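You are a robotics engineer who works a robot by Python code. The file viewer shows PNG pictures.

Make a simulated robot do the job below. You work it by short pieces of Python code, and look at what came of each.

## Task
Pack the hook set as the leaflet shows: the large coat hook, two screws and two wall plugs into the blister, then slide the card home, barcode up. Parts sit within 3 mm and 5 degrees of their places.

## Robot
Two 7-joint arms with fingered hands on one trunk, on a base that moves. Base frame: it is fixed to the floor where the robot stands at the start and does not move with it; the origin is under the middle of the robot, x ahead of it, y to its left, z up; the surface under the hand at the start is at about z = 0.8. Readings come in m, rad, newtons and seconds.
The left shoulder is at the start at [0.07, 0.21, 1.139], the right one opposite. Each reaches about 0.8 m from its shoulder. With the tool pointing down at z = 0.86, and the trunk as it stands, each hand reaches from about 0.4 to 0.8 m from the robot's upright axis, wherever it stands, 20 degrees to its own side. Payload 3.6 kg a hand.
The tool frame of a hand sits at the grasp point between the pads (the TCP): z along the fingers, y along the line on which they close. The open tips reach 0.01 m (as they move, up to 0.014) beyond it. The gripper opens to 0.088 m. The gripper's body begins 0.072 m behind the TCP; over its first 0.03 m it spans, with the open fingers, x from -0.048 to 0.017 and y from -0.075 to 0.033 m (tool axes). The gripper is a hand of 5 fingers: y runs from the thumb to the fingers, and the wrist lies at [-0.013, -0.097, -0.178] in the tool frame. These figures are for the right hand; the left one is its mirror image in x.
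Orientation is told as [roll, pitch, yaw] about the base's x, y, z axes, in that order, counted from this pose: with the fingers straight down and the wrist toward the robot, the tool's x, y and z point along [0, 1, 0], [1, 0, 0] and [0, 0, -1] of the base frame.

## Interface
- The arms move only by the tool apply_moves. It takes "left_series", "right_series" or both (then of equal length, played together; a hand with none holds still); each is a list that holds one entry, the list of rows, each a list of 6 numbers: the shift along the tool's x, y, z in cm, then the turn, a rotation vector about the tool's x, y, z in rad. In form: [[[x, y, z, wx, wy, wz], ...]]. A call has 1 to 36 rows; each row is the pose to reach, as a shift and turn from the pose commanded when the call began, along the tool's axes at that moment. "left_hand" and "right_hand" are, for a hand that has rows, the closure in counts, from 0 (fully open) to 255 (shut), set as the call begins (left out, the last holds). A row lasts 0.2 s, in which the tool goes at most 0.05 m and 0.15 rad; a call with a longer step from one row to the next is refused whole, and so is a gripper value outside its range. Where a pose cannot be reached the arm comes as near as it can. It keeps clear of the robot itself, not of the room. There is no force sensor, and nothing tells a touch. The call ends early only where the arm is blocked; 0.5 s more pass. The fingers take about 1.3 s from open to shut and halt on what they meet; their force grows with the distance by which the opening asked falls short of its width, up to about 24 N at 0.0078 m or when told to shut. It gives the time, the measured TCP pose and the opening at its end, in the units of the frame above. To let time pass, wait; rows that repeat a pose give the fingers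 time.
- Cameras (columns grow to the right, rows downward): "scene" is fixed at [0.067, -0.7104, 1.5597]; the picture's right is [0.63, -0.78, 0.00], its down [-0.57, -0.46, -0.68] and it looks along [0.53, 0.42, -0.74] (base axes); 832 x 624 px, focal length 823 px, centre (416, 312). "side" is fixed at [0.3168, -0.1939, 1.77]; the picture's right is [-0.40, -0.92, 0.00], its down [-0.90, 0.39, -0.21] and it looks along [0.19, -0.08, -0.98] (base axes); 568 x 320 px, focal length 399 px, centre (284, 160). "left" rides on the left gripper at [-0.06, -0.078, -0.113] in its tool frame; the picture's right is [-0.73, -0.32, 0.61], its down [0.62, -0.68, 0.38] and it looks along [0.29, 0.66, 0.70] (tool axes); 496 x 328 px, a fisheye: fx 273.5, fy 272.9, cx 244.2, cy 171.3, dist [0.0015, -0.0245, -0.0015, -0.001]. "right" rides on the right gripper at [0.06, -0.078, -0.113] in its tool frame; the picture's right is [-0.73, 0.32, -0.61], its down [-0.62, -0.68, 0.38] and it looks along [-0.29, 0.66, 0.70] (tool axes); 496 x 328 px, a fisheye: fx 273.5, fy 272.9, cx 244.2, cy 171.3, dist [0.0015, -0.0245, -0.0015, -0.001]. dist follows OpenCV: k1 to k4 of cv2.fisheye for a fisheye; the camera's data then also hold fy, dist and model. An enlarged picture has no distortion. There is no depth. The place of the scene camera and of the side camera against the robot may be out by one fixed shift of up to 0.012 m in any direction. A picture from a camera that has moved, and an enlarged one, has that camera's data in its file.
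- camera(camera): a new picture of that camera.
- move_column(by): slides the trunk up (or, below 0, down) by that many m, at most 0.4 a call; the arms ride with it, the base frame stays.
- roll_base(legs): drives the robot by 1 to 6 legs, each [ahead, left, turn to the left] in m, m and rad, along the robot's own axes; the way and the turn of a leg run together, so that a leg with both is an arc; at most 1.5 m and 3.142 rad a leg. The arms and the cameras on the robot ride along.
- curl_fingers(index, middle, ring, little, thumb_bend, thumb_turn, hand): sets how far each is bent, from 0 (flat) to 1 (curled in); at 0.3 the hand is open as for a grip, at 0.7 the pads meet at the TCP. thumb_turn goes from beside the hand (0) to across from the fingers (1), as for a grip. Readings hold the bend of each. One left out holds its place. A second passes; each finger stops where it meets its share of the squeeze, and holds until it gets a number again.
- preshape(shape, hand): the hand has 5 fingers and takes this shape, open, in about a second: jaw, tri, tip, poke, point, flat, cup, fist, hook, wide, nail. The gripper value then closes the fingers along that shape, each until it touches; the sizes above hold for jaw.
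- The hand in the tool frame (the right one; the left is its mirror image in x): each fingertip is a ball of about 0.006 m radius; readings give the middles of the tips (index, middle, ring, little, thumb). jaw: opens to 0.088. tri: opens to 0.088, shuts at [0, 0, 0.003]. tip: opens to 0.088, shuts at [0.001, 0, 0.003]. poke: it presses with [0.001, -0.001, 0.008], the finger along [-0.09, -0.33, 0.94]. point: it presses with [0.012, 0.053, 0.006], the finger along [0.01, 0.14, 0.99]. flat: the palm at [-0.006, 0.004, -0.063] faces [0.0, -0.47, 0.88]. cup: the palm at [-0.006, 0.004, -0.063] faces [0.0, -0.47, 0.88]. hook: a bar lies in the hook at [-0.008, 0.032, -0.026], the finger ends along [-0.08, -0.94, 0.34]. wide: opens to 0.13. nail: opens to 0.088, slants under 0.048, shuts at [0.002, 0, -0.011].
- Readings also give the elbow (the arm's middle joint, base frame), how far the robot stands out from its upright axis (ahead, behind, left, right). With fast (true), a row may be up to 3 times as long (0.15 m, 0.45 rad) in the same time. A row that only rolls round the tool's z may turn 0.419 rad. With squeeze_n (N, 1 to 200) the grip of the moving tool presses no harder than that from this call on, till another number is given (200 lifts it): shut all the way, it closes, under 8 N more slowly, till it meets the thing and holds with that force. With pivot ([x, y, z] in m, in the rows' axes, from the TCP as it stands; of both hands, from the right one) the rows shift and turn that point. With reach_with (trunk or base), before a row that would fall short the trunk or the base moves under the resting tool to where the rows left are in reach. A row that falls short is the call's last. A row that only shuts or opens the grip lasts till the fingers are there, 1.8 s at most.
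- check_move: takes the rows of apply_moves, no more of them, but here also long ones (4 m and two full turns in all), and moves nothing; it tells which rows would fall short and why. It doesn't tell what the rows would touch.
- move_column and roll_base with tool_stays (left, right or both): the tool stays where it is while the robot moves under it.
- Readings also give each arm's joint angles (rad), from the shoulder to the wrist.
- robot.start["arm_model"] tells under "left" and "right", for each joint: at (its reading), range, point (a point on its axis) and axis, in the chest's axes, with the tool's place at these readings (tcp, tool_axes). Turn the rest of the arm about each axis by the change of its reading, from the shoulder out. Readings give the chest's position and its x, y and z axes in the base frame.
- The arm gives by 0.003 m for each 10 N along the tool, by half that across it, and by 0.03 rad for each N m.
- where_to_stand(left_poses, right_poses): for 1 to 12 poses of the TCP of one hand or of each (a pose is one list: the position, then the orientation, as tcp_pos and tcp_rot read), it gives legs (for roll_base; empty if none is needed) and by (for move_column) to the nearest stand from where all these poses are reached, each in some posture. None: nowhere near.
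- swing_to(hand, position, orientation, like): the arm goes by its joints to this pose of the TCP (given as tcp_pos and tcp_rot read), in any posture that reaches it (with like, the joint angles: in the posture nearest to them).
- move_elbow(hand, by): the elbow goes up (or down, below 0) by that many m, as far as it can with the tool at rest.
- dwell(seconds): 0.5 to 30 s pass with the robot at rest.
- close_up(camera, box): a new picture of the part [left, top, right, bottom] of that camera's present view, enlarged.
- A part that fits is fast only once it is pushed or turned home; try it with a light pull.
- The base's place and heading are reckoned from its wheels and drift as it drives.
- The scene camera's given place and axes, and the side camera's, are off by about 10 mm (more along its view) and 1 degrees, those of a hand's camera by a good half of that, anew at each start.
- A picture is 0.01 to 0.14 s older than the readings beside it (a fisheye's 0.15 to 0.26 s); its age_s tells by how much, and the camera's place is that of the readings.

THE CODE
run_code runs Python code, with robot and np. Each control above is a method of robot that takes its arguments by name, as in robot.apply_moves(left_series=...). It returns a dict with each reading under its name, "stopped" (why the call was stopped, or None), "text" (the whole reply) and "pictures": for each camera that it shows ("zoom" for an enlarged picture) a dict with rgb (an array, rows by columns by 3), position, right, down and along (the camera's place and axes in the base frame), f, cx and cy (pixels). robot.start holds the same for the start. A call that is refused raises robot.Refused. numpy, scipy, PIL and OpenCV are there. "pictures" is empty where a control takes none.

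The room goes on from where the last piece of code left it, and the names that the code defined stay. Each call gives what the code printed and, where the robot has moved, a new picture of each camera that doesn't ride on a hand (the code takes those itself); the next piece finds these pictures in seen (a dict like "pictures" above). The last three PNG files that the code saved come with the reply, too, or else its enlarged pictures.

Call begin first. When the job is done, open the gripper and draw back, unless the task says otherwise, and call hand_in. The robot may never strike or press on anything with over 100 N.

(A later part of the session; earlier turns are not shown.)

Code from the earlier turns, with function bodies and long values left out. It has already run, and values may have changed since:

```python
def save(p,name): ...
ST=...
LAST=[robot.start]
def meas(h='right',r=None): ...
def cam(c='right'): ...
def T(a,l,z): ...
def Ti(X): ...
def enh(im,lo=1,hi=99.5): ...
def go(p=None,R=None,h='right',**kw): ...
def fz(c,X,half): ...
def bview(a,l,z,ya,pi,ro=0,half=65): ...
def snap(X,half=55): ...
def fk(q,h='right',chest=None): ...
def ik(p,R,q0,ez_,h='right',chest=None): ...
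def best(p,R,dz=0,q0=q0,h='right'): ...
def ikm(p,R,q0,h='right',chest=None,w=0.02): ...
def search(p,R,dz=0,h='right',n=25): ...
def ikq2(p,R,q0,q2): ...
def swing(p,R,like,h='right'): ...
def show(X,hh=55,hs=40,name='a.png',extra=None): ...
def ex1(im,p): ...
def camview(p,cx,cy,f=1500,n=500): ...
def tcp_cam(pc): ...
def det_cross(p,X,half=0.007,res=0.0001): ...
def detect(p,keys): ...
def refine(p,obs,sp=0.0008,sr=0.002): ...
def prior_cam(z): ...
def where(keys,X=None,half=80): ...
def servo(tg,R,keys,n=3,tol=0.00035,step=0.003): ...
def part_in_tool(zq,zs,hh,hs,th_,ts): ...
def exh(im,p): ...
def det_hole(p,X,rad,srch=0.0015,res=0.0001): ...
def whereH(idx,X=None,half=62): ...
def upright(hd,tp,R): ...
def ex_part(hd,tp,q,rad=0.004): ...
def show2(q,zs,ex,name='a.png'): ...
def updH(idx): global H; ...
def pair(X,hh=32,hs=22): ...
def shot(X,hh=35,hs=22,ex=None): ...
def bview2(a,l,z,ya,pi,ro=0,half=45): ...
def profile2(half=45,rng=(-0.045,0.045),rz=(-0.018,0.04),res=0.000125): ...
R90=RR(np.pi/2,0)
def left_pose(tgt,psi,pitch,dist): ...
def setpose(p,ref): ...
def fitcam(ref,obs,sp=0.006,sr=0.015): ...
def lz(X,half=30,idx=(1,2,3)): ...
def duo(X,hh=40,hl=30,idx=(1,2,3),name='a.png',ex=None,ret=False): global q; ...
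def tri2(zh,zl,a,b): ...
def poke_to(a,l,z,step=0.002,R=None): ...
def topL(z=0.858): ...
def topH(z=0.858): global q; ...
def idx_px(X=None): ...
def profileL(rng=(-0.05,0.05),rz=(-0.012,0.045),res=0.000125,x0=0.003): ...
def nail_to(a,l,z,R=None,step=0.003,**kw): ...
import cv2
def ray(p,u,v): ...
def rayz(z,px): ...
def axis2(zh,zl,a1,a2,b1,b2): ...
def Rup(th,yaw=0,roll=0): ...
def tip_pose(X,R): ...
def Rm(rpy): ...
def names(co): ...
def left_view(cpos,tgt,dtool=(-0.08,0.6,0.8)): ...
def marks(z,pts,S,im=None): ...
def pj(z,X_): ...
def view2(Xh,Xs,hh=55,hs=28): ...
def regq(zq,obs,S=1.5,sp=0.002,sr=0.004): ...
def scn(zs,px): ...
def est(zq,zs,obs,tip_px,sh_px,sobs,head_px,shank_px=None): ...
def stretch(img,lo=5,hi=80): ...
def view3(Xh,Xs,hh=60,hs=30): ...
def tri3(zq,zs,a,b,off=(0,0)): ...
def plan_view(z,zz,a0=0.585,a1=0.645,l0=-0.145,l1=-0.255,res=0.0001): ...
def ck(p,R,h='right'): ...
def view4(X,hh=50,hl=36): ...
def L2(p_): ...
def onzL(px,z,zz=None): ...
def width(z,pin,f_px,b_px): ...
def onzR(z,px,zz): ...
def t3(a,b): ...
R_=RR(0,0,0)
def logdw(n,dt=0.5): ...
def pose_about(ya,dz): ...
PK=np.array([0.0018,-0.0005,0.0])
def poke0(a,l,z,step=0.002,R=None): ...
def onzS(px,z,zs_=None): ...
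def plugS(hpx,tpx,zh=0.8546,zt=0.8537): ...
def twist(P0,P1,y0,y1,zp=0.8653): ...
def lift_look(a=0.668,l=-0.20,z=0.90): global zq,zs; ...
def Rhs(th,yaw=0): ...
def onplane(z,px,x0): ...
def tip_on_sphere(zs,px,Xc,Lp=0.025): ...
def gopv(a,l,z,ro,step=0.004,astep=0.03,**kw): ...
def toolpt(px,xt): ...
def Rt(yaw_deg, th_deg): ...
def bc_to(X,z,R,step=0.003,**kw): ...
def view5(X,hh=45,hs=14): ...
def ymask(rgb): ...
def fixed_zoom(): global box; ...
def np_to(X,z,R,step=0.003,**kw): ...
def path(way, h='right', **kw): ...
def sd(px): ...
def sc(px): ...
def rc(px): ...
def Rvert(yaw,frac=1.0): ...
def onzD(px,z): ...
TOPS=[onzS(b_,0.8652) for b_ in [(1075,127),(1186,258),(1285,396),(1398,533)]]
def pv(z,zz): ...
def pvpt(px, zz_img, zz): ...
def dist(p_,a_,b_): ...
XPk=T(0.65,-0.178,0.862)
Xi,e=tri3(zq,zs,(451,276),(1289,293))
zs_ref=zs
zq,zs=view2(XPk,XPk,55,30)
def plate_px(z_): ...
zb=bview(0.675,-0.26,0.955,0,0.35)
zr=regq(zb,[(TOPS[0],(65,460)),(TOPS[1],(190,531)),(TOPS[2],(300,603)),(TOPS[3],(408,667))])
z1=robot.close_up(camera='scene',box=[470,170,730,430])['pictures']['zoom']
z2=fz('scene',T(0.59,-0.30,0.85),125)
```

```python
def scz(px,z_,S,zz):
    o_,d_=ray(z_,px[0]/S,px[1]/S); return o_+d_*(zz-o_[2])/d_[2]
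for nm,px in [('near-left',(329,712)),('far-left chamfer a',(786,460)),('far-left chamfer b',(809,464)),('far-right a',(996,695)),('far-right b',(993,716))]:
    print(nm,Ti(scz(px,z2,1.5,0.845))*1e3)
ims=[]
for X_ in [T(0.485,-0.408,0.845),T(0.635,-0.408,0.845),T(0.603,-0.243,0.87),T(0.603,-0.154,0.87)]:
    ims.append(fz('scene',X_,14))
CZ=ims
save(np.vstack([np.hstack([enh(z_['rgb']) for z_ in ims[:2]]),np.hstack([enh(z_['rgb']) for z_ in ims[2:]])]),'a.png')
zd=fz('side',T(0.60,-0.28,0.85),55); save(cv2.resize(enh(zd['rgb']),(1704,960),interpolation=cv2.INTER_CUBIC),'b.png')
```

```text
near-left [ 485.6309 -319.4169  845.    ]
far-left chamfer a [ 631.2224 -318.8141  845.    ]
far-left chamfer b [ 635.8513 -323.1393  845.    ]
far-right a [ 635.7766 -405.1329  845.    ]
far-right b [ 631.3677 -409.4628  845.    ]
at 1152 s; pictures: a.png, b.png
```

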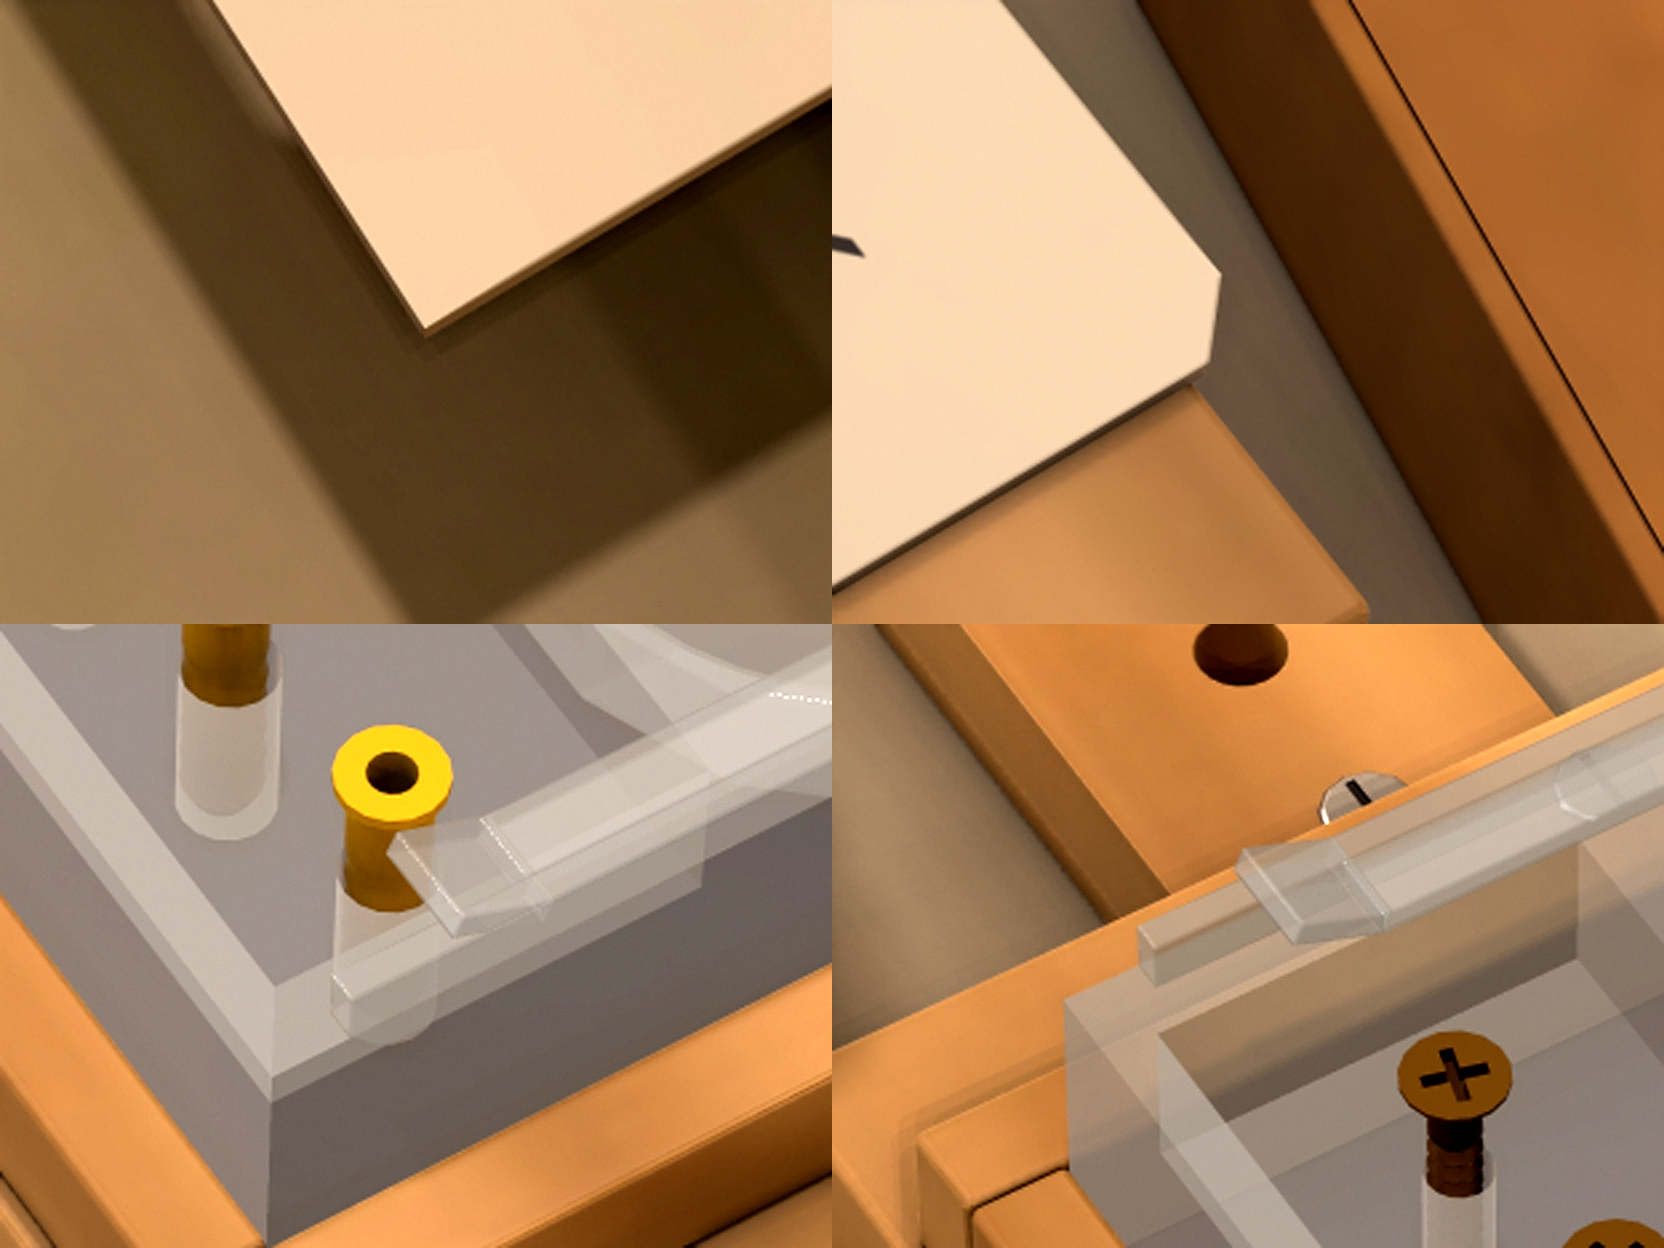

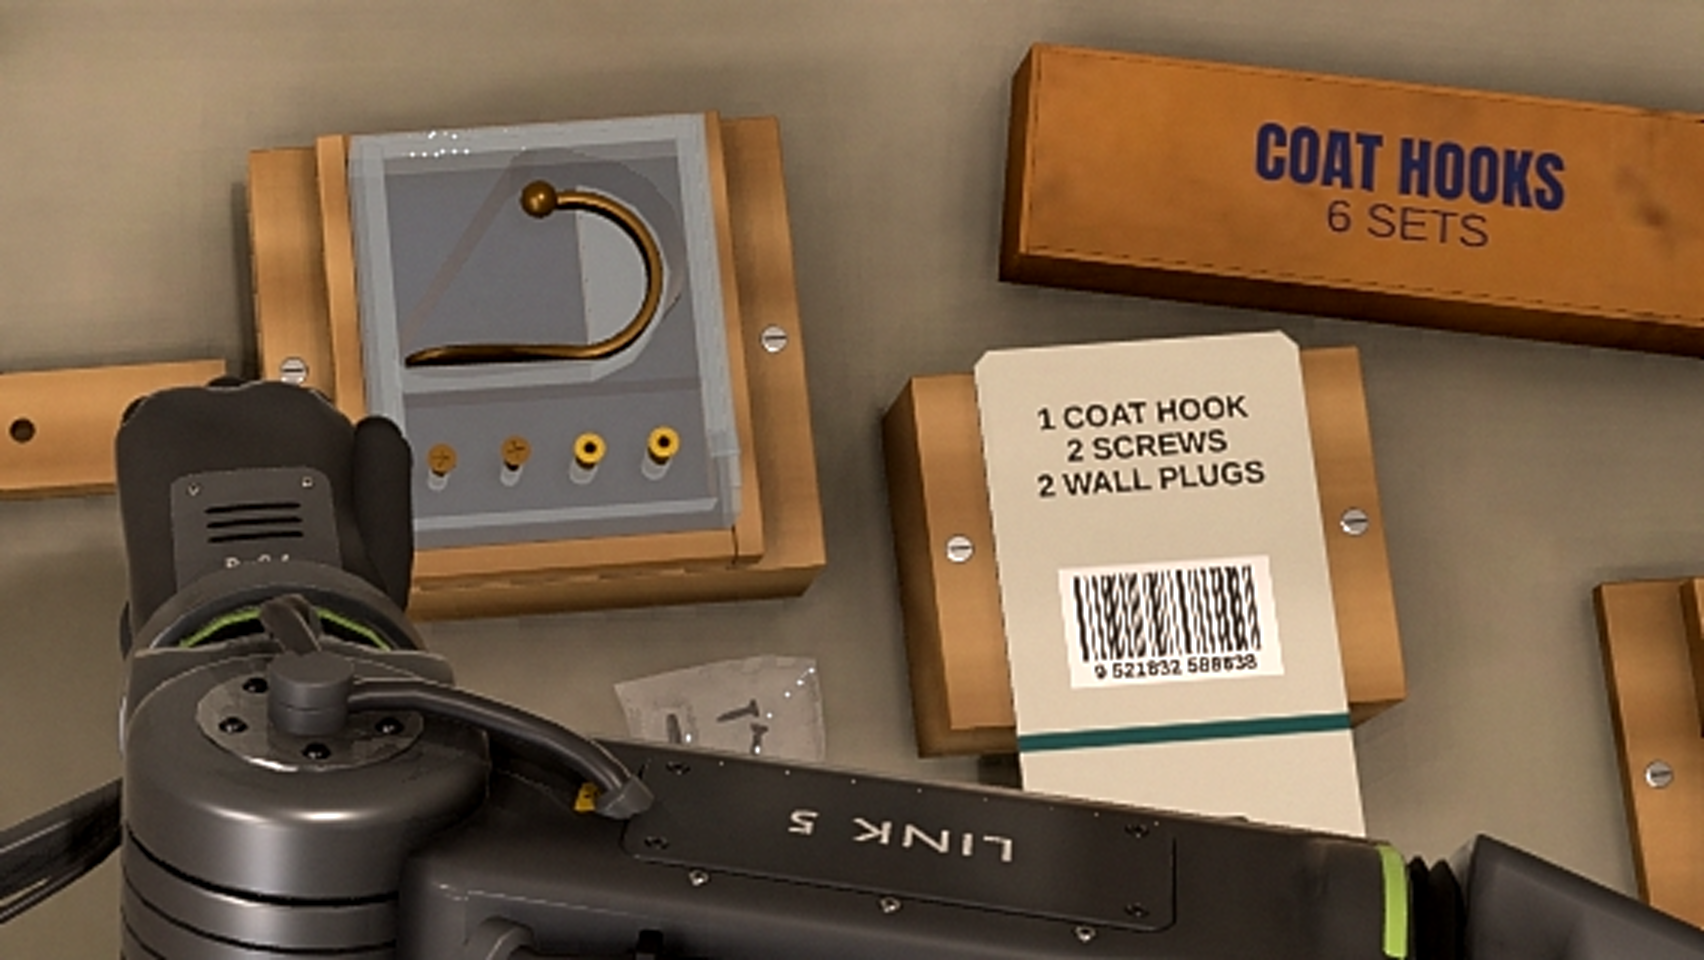

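```python
def czp(i,px,zz):
    z_=CZ[i]; o_,d_=ray(z_,px[0]-832*(i%2),px[1]-624*(i//2)); return Ti(o_+d_*(zz-o_[2])/d_[2])*1e3
print('card near-right',czp(0,(426,328),0.845),'far-right',czp(1,(1221,274),0.845),czp(1,(1209,361),0.845),'block corner',czp(1,(1365,610),0.844))
print('L guide inner bottom',czp(3,(1155,987),0.868),'blister L corner',czp(3,(1066,1000),0.868),'R guide outer bottom',czp(2,(351,1042),0.868),'R inner top',czp(2,(332,976),0.8712),'R outer top',czp(2,(352,1003),0.8712),'L inner top',czp(3,(1153,951),0.8712),'L outer top',czp(3,(1138,928),0.8712),'R corner',czp(2,(273,1078),0.868))
print('flare L tip',czp(3,(1296,943),0.8725),'nib',czp(3,(1590,790),0.870))
r=go(T(0.50,-0.22,0.95),Rt(45,0),quiet=True)
r=go(T(0.497,-0.30,0.95),R90,quiet=True); print(r['right_joint angles'])
LAST[0]=r=robot.preshape(shape='wide',hand='right'); print(r['right_finger_gap'],r['right_fingertips'])
for g in [45,80,95]:
    r=go(None,None,grip=g,hold=3,quiet=True); print(g,r['right_finger_gap'],r['right_fingertips'])
for p_ in [T(0.497,-0.364,0.845),T(0.45,-0.1985,0.87),T(0.56,-0.1985,0.87)]: print(ck(p_,R90))
save(cam()['rgb'],'a.png')
```

```text
card near-right [ 485.2343 -408.928   845.    ] far-right [ 635.7354 -405.0927  845.    ] [ 631.4829 -409.3045  845.    ] block corner [ 629.654  -426.7056  844.    ]
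L guide inner bottom [ 596.239  -152.7119  868.    ] blister L corner [ 590.3918 -150.5123  868.    ] R guide outer bottom [ 595.7661 -246.8354  868.    ] R inner top [ 596.2417 -243.6527  871.2   ] R outer top [ 596.1827 -246.1448  871.2   ] L inner top [ 596.4484 -152.1769  871.2   ] L outer top [ 596.6223 -149.8535  871.2   ] R corner [ 589.8871 -246.6074  868.    ]
flare L tip [ 604.6864 -157.6401  872.5   ] nib [ 630.4935 -154.5945  870.    ]
[1.871, 1.733, -1.874, 1.73, 2.145, -1.361, -1.292]
0.1238 [[0.0042, 0.0696, -0.0113], [-0.0097, 0.0656, -0.0092], [-0.0254, 0.0621, -0.0097], [-0.0399, 0.0577, -0.0244], [-0.0011, -0.0665, -0.0094]]
45 0.1061 [[0.0051, 0.0587, -0.0026], [-0.0084, 0.06, -0.0022], [-0.023, 0.0601, -0.0059], [-0.0354, 0.057, -0.0234], [0.0, -0.0602, -0.0037]]
80 0.0826 [[0.005, 0.0503, 0.0025], [-0.0091, 0.0507, 0.0029], [-0.0235, 0.0508, -0.0002], [-0.0358, 0.0488, -0.0172], [0.0004, -0.0504, 0.0016]]
95 0.0774 [[0.0053, 0.0457, 0.0032], [-0.0093, 0.047, 0.0031], [-0.0233, 0.0482, 0.0001], [-0.0358, 0.0488, -0.0172], [0.0004, -0.0471, 0.002]]
ok
ok
ok
at 1161 s; pictures: scene, side, a.png
```

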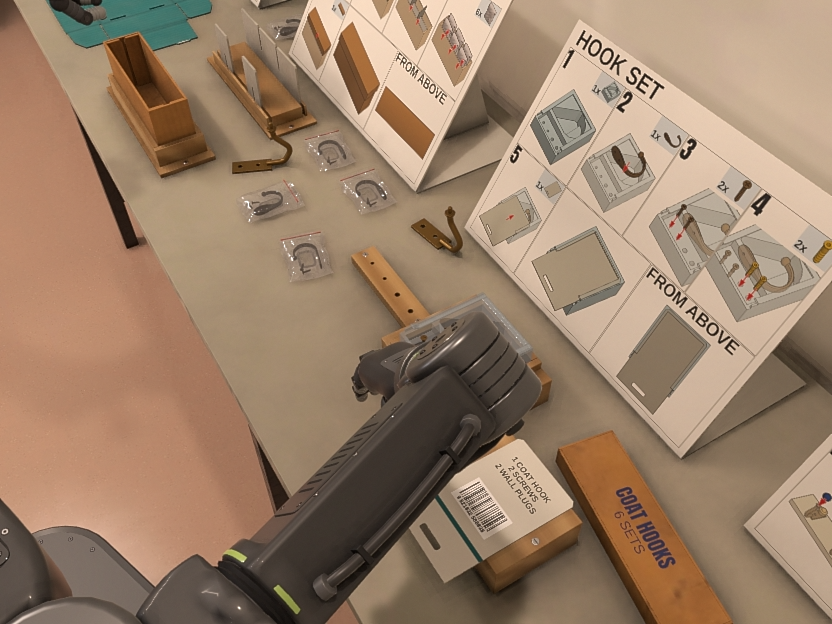

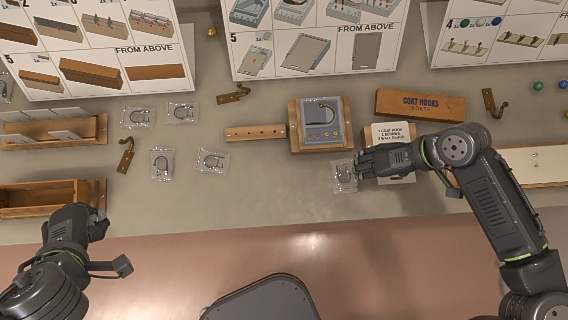

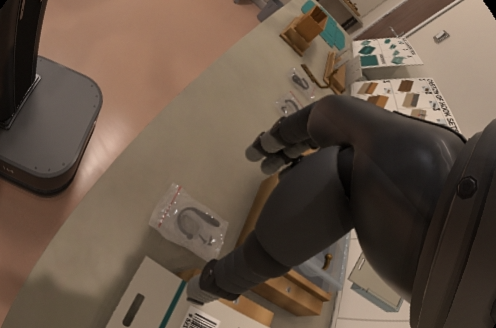

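```python
r=go(T(0.4975,-0.3641,0.90),R90,grip=42,quiet=True)
r=go(T(0.4975,-0.3641,0.865),R90,step=0.01,quiet=True); print(r['right_finger_gap'],r['right_fingertips'],r['right_joint angles'])
zd=fz('side',T(0.51,-0.364,0.85),30); save(cv2.resize(enh(zd['rgb']),(1420,800),interpolation=cv2.INTER_CUBIC),'b.png')
z1=snap(T(0.505,-0.315,0.85),50); z3=snap(T(0.4975,-0.412,0.85),50)
save(np.hstack([cv2.resize(enh(z_['rgb']),(744,744),interpolation=cv2.INTER_CUBIC) for z_ in (z1,z3)]),'a.png')
save(cv2.resize(cam()['rgb'],(992,656)),'c.png')
```

```text
0.1083 [[0.0052, 0.0598, -0.0039], [-0.0095, 0.0599, -0.0026], [-0.0228, 0.0613, -0.0059], [-0.0361, 0.0556, -0.022], [0.0003, -0.0611, -0.0039]] [1.745, 1.71, -2.037, 1.494, 2.244, -1.257, -1.649]
at 1164 s; pictures: scene, side, b.png, a.png, c.png
```

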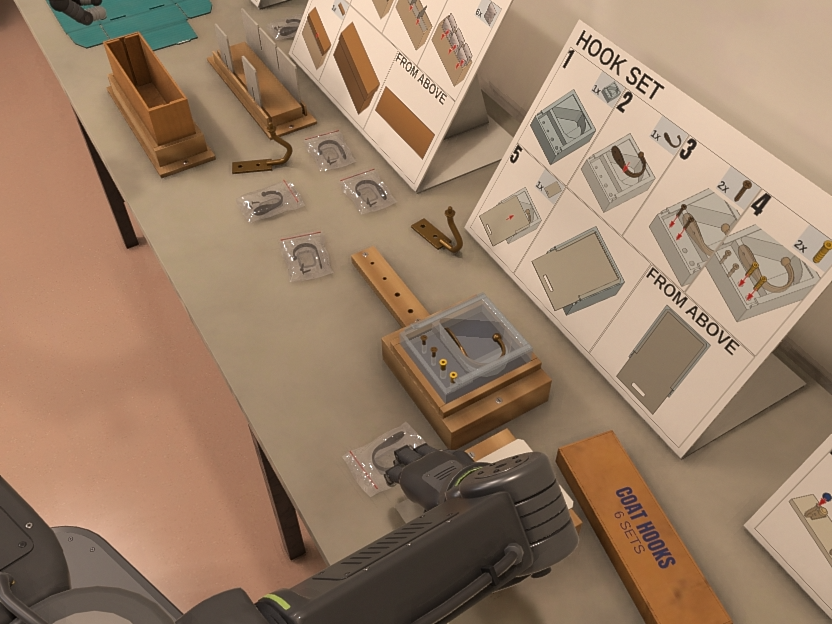

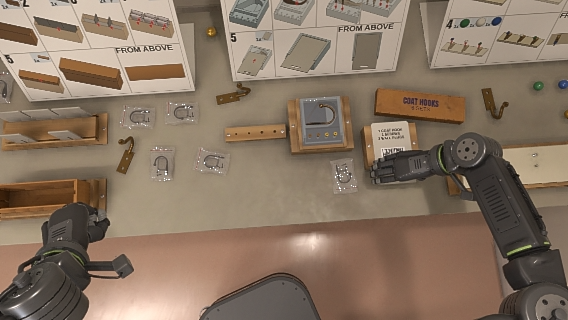

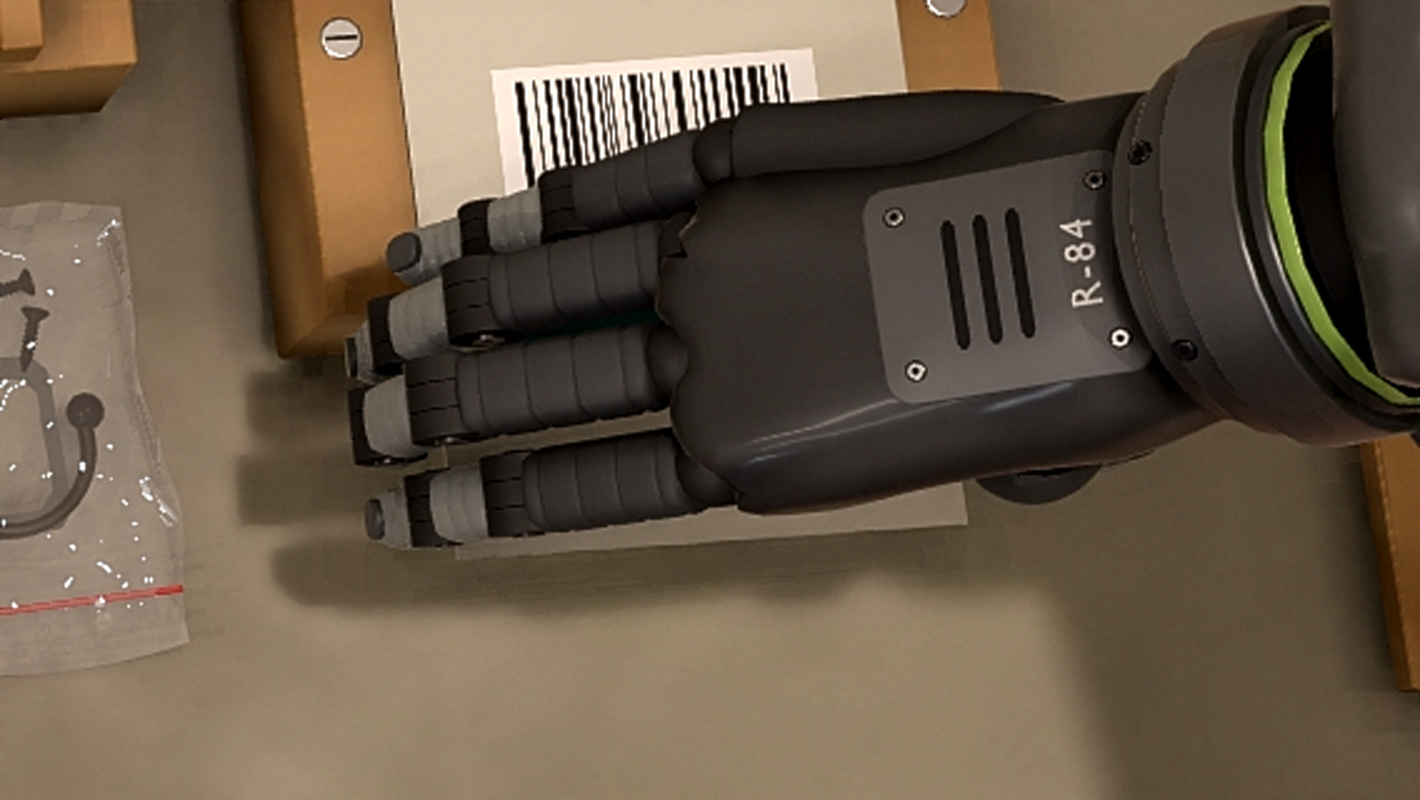

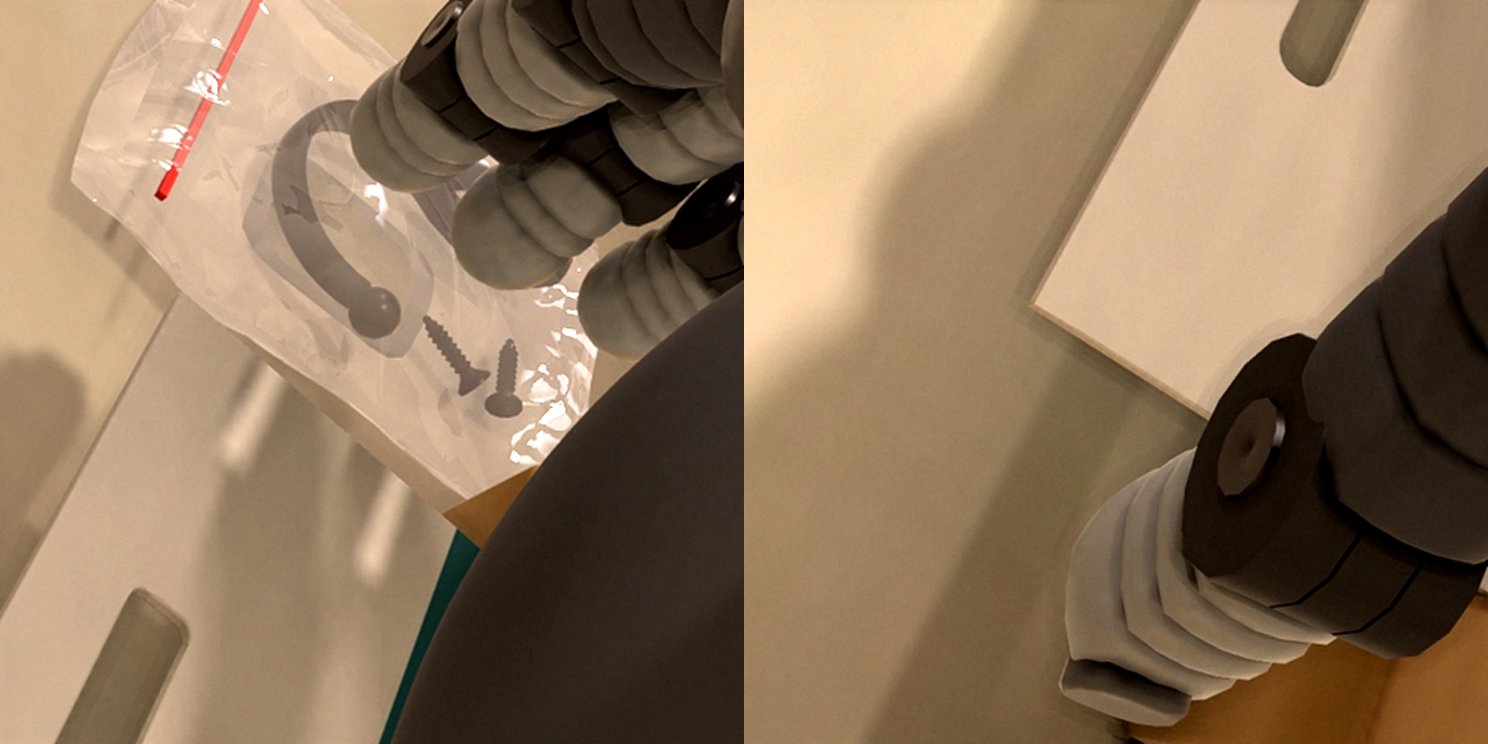

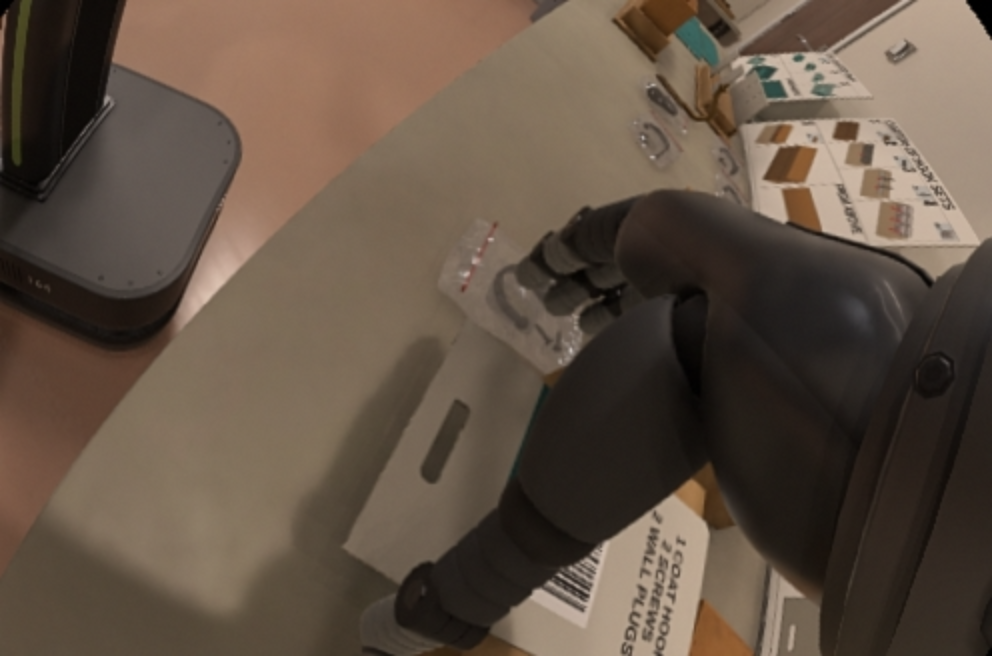

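```python
pm,Rn=meas('right')
for zz in [0.845,0.846,0.844]:
    A1=onzR(z1,(179,291),zz); A2=onzR(z3,(289,304),zz); print(zz,Ti(A1)*1e3,Ti(A2)*1e3,np.linalg.norm(A1-A2)*1e3)
print('block corner',Ti(onzR(z1,(443,513),0.844))*1e3,'tcp',Ti(pm)*1e3)
r=go(T(0.4972,-0.3641,0.8465),R90,step=0.004,quiet=True)
r=go(None,None,grip=62,hold=3,squeeze_n=6,quiet=True); print(r['right_finger_gap'],r['right_fingertips'])
z1=snap(T(0.505,-0.315,0.845),50); z3=snap(T(0.4975,-0.412,0.845),50); pm,Rn=meas('right'); print(Ti(pm))
save(np.hstack([cv2.resize(enh(z_['rgb']),(744,744),interpolation=cv2.INTER_CUBIC) for z_ in (z1,z3)]),'a.png')
zd=fz('side',T(0.51,-0.364,0.85),30); save(cv2.resize(enh(zd['rgb']),(1420,800),interpolation=cv2.INTER_CUBIC),'b.png')
```

```text
0.845 [ 485.9489 -317.8707  845.    ] [ 485.6131 -407.3298  845.    ] 89.45978436578534
0.846 [ 485.6311 -318.8308  846.    ] [ 485.2973 -407.6091  846.    ] 88.77898957305378
0.844 [ 486.2668 -316.9106  844.    ] [ 485.9289 -407.0505  844.    ] 90.14057916103418
block corner [ 521.9632 -316.3771  844.    ] tcp [ 496.5896 -364.9601  865.    ]
0.1 [[0.0059, 0.0536, -0.001], [-0.0084, 0.0547, -0.0008], [-0.0228, 0.0563, -0.0032], [-0.0367, 0.052, -0.0194], [-0.0001, -0.0558, -0.0019]]
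[ 0.498  -0.363   0.8477]
at 1169 s; pictures: scene, side, a.png, b.png
```

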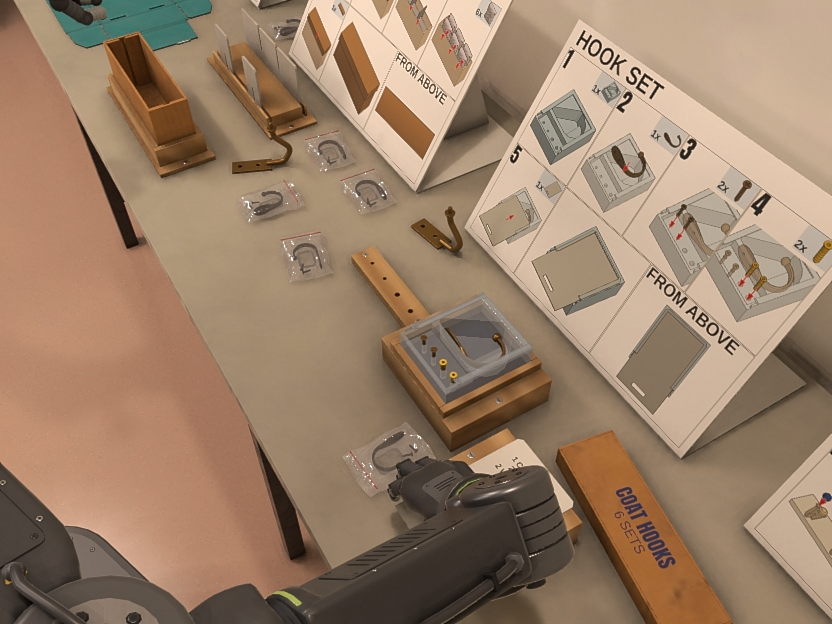

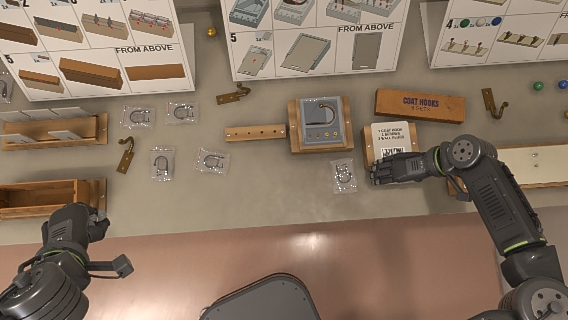

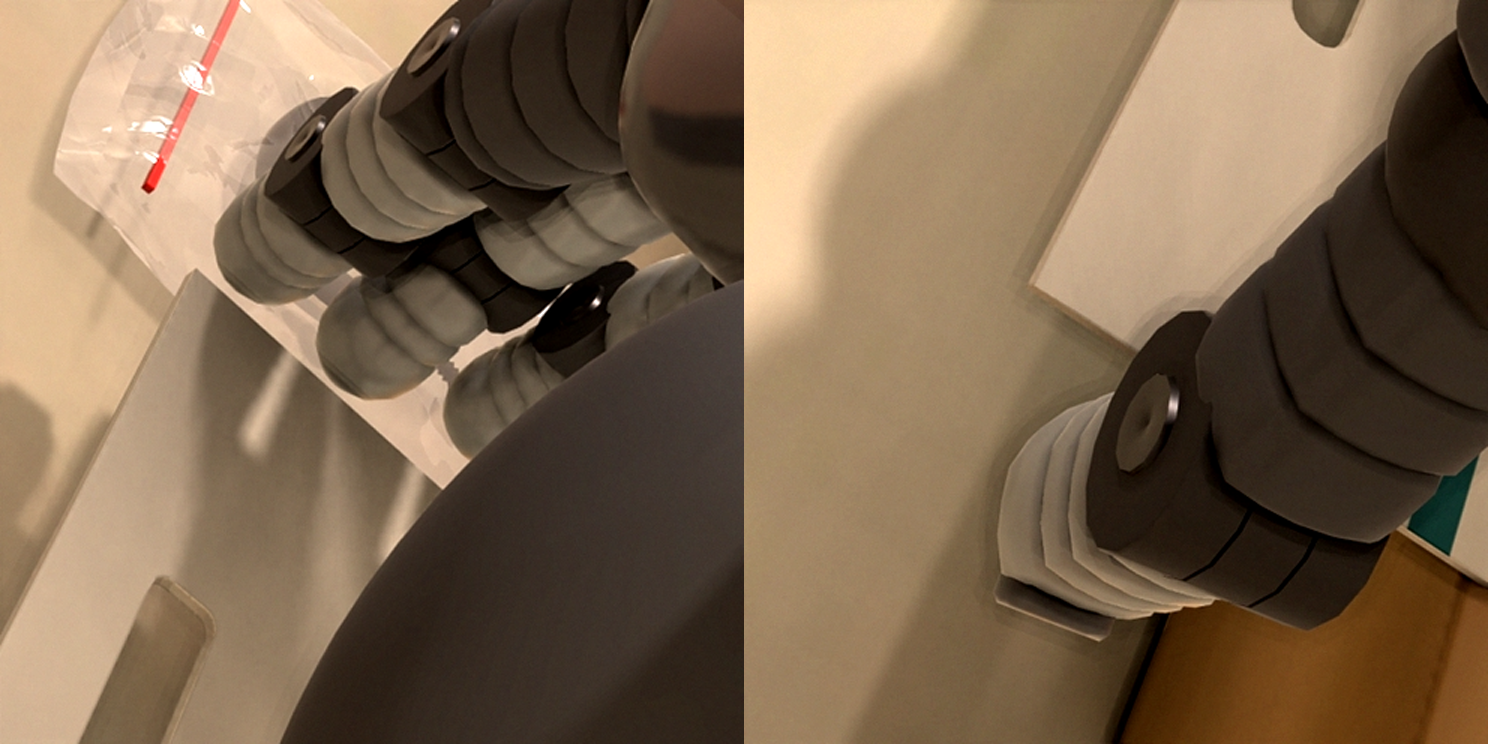

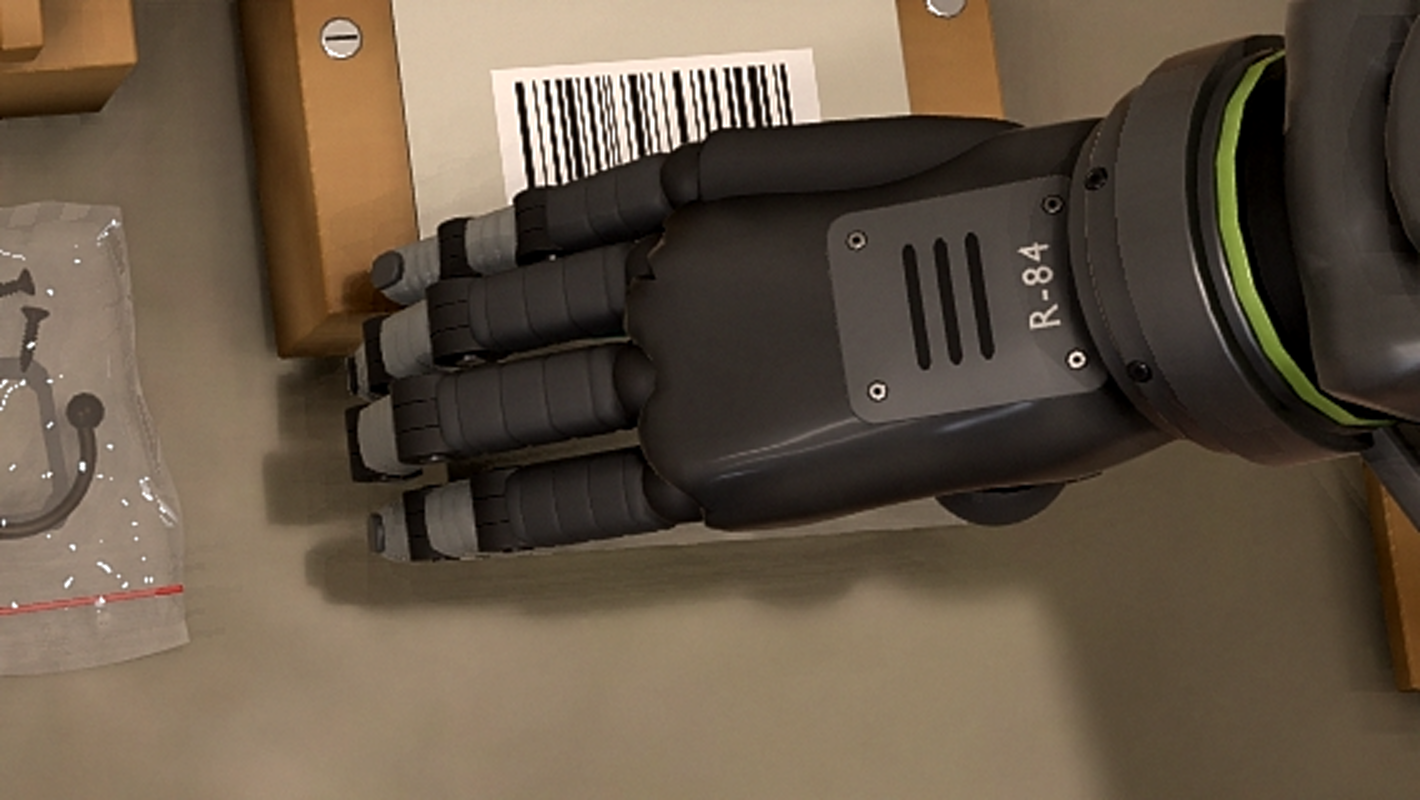

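```python
r=go(T(0.4968,-0.3638,0.8450),R90,step=0.002,quiet=True)
r=go(None,None,grip=95,hold=6,squeeze_n=6,quiet=True); print(r['right_finger_gap'],r['right_fingertips'])
def cardviews(off):
    z1=snap(T(0.505,-0.315,0.845)+off,50); z3=snap(T(0.4975,-0.412,0.845)+off,50); z4=snap(T(0.635,-0.36,0.845)+off,55)
    save(np.hstack([cv2.resize(enh(z_['rgb']),(660,660),interpolation=cv2.INTER_CUBIC) for z_ in (z1,z3,z4)]),'a.png'); return z1,z3,z4
CV0=cardviews(np.zeros(3)); pm0,Rn0=meas('right'); print(Ti(pm0))
F_0=cam()
zd=fz('side',T(0.56,-0.364,0.85),36); save(cv2.resize(enh(zd['rgb']),(1420,800),interpolation=cv2.INTER_CUBIC),'b.png')
```

```text
0.0802 [[0.0048, 0.0427, 0.0038], [-0.0092, 0.0473, 0.0028], [-0.023, 0.0466, -0.0007], [-0.0358, 0.0459, -0.0159], [0.0005, -0.0466, 0.0022]]
[ 0.4965 -0.3636  0.8448]
at 1173 s; pictures: scene, side, a.png, b.png
```

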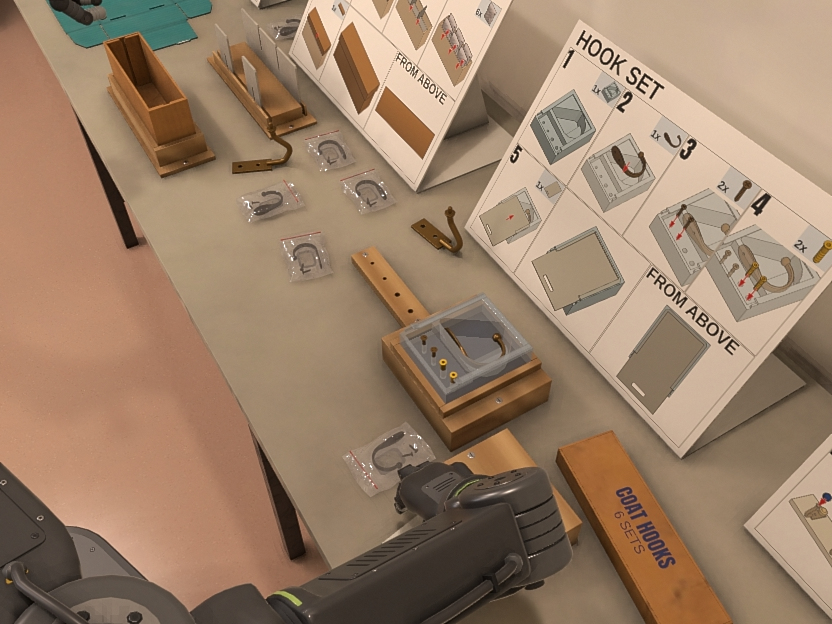

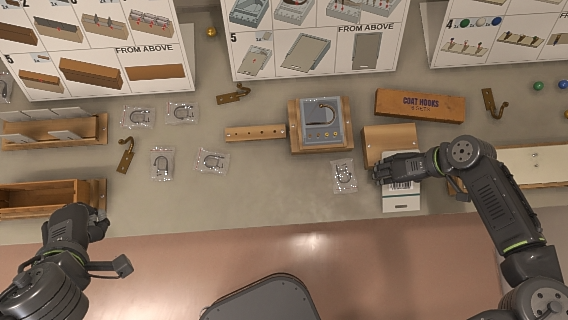

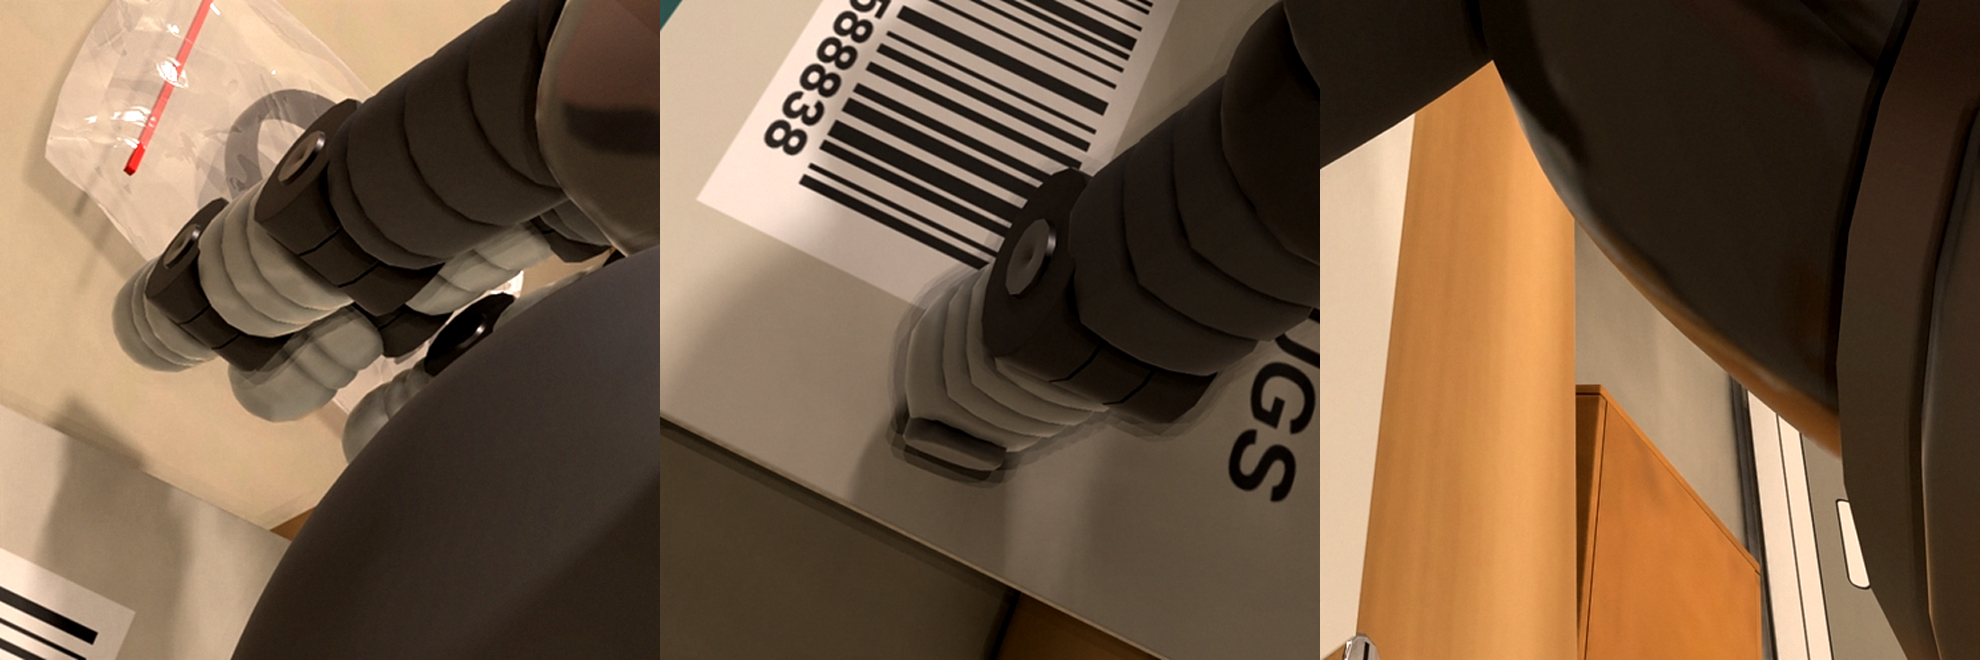

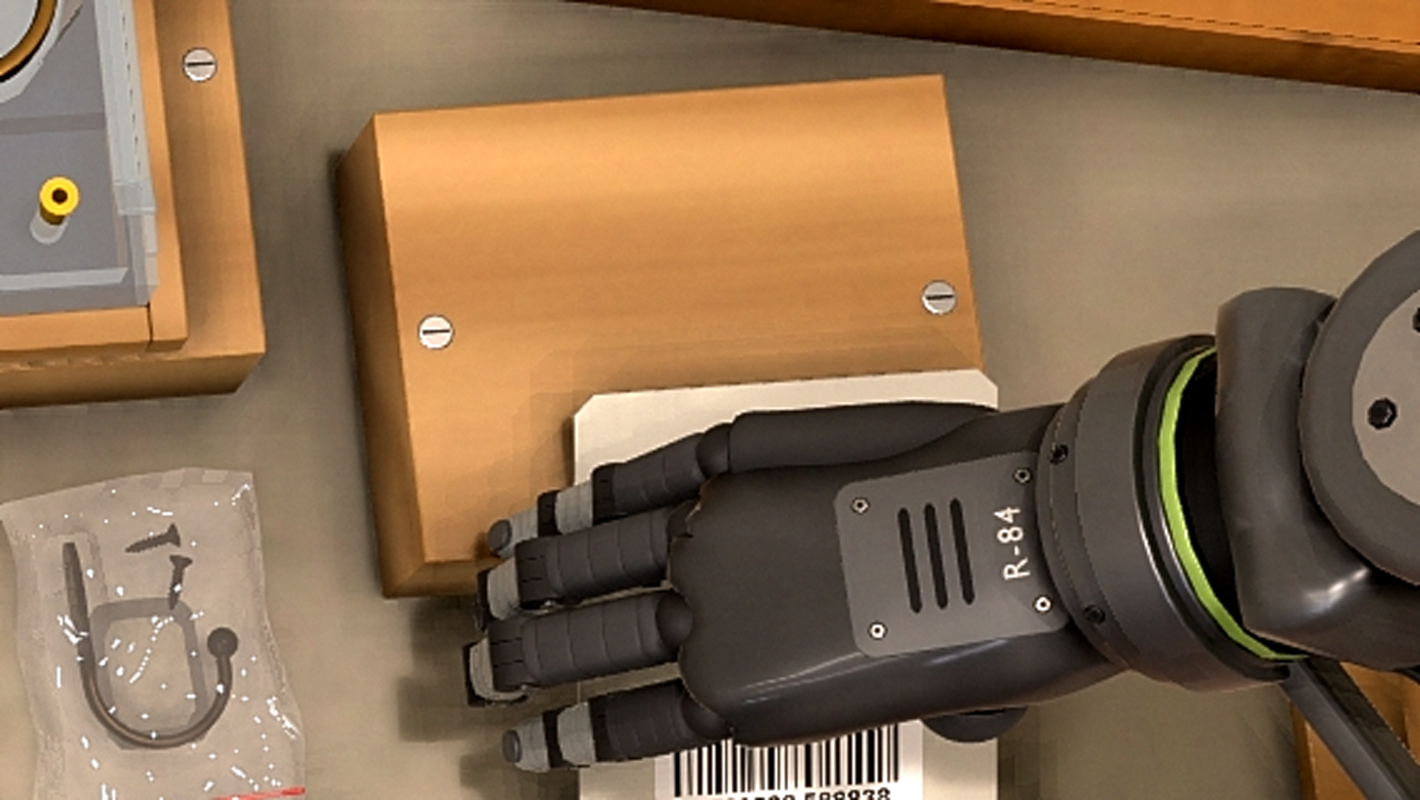

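```python
r=go(T(0.4968,-0.3638,0.90),R90,step=0.008,quiet=True)
r=go(T(0.50,-0.30,0.95),R90,quiet=True)
r=go(T(0.56,-0.12,0.96),Rt(30,0),quiet=True)
z2=fz('scene',T(0.49,-0.37,0.82),120); save(cv2.resize(enh(z2['rgb']),(1248,936),interpolation=cv2.INTER_CUBIC),'a.png')
zd=fz('side',T(0.49,-0.37,0.82),50); save(cv2.resize(enh(zd['rgb']),(1704,960),interpolation=cv2.INTER_CUBIC),'b.png')
```

```text
at 1179 s; pictures: scene, side, a.png, b.png
```

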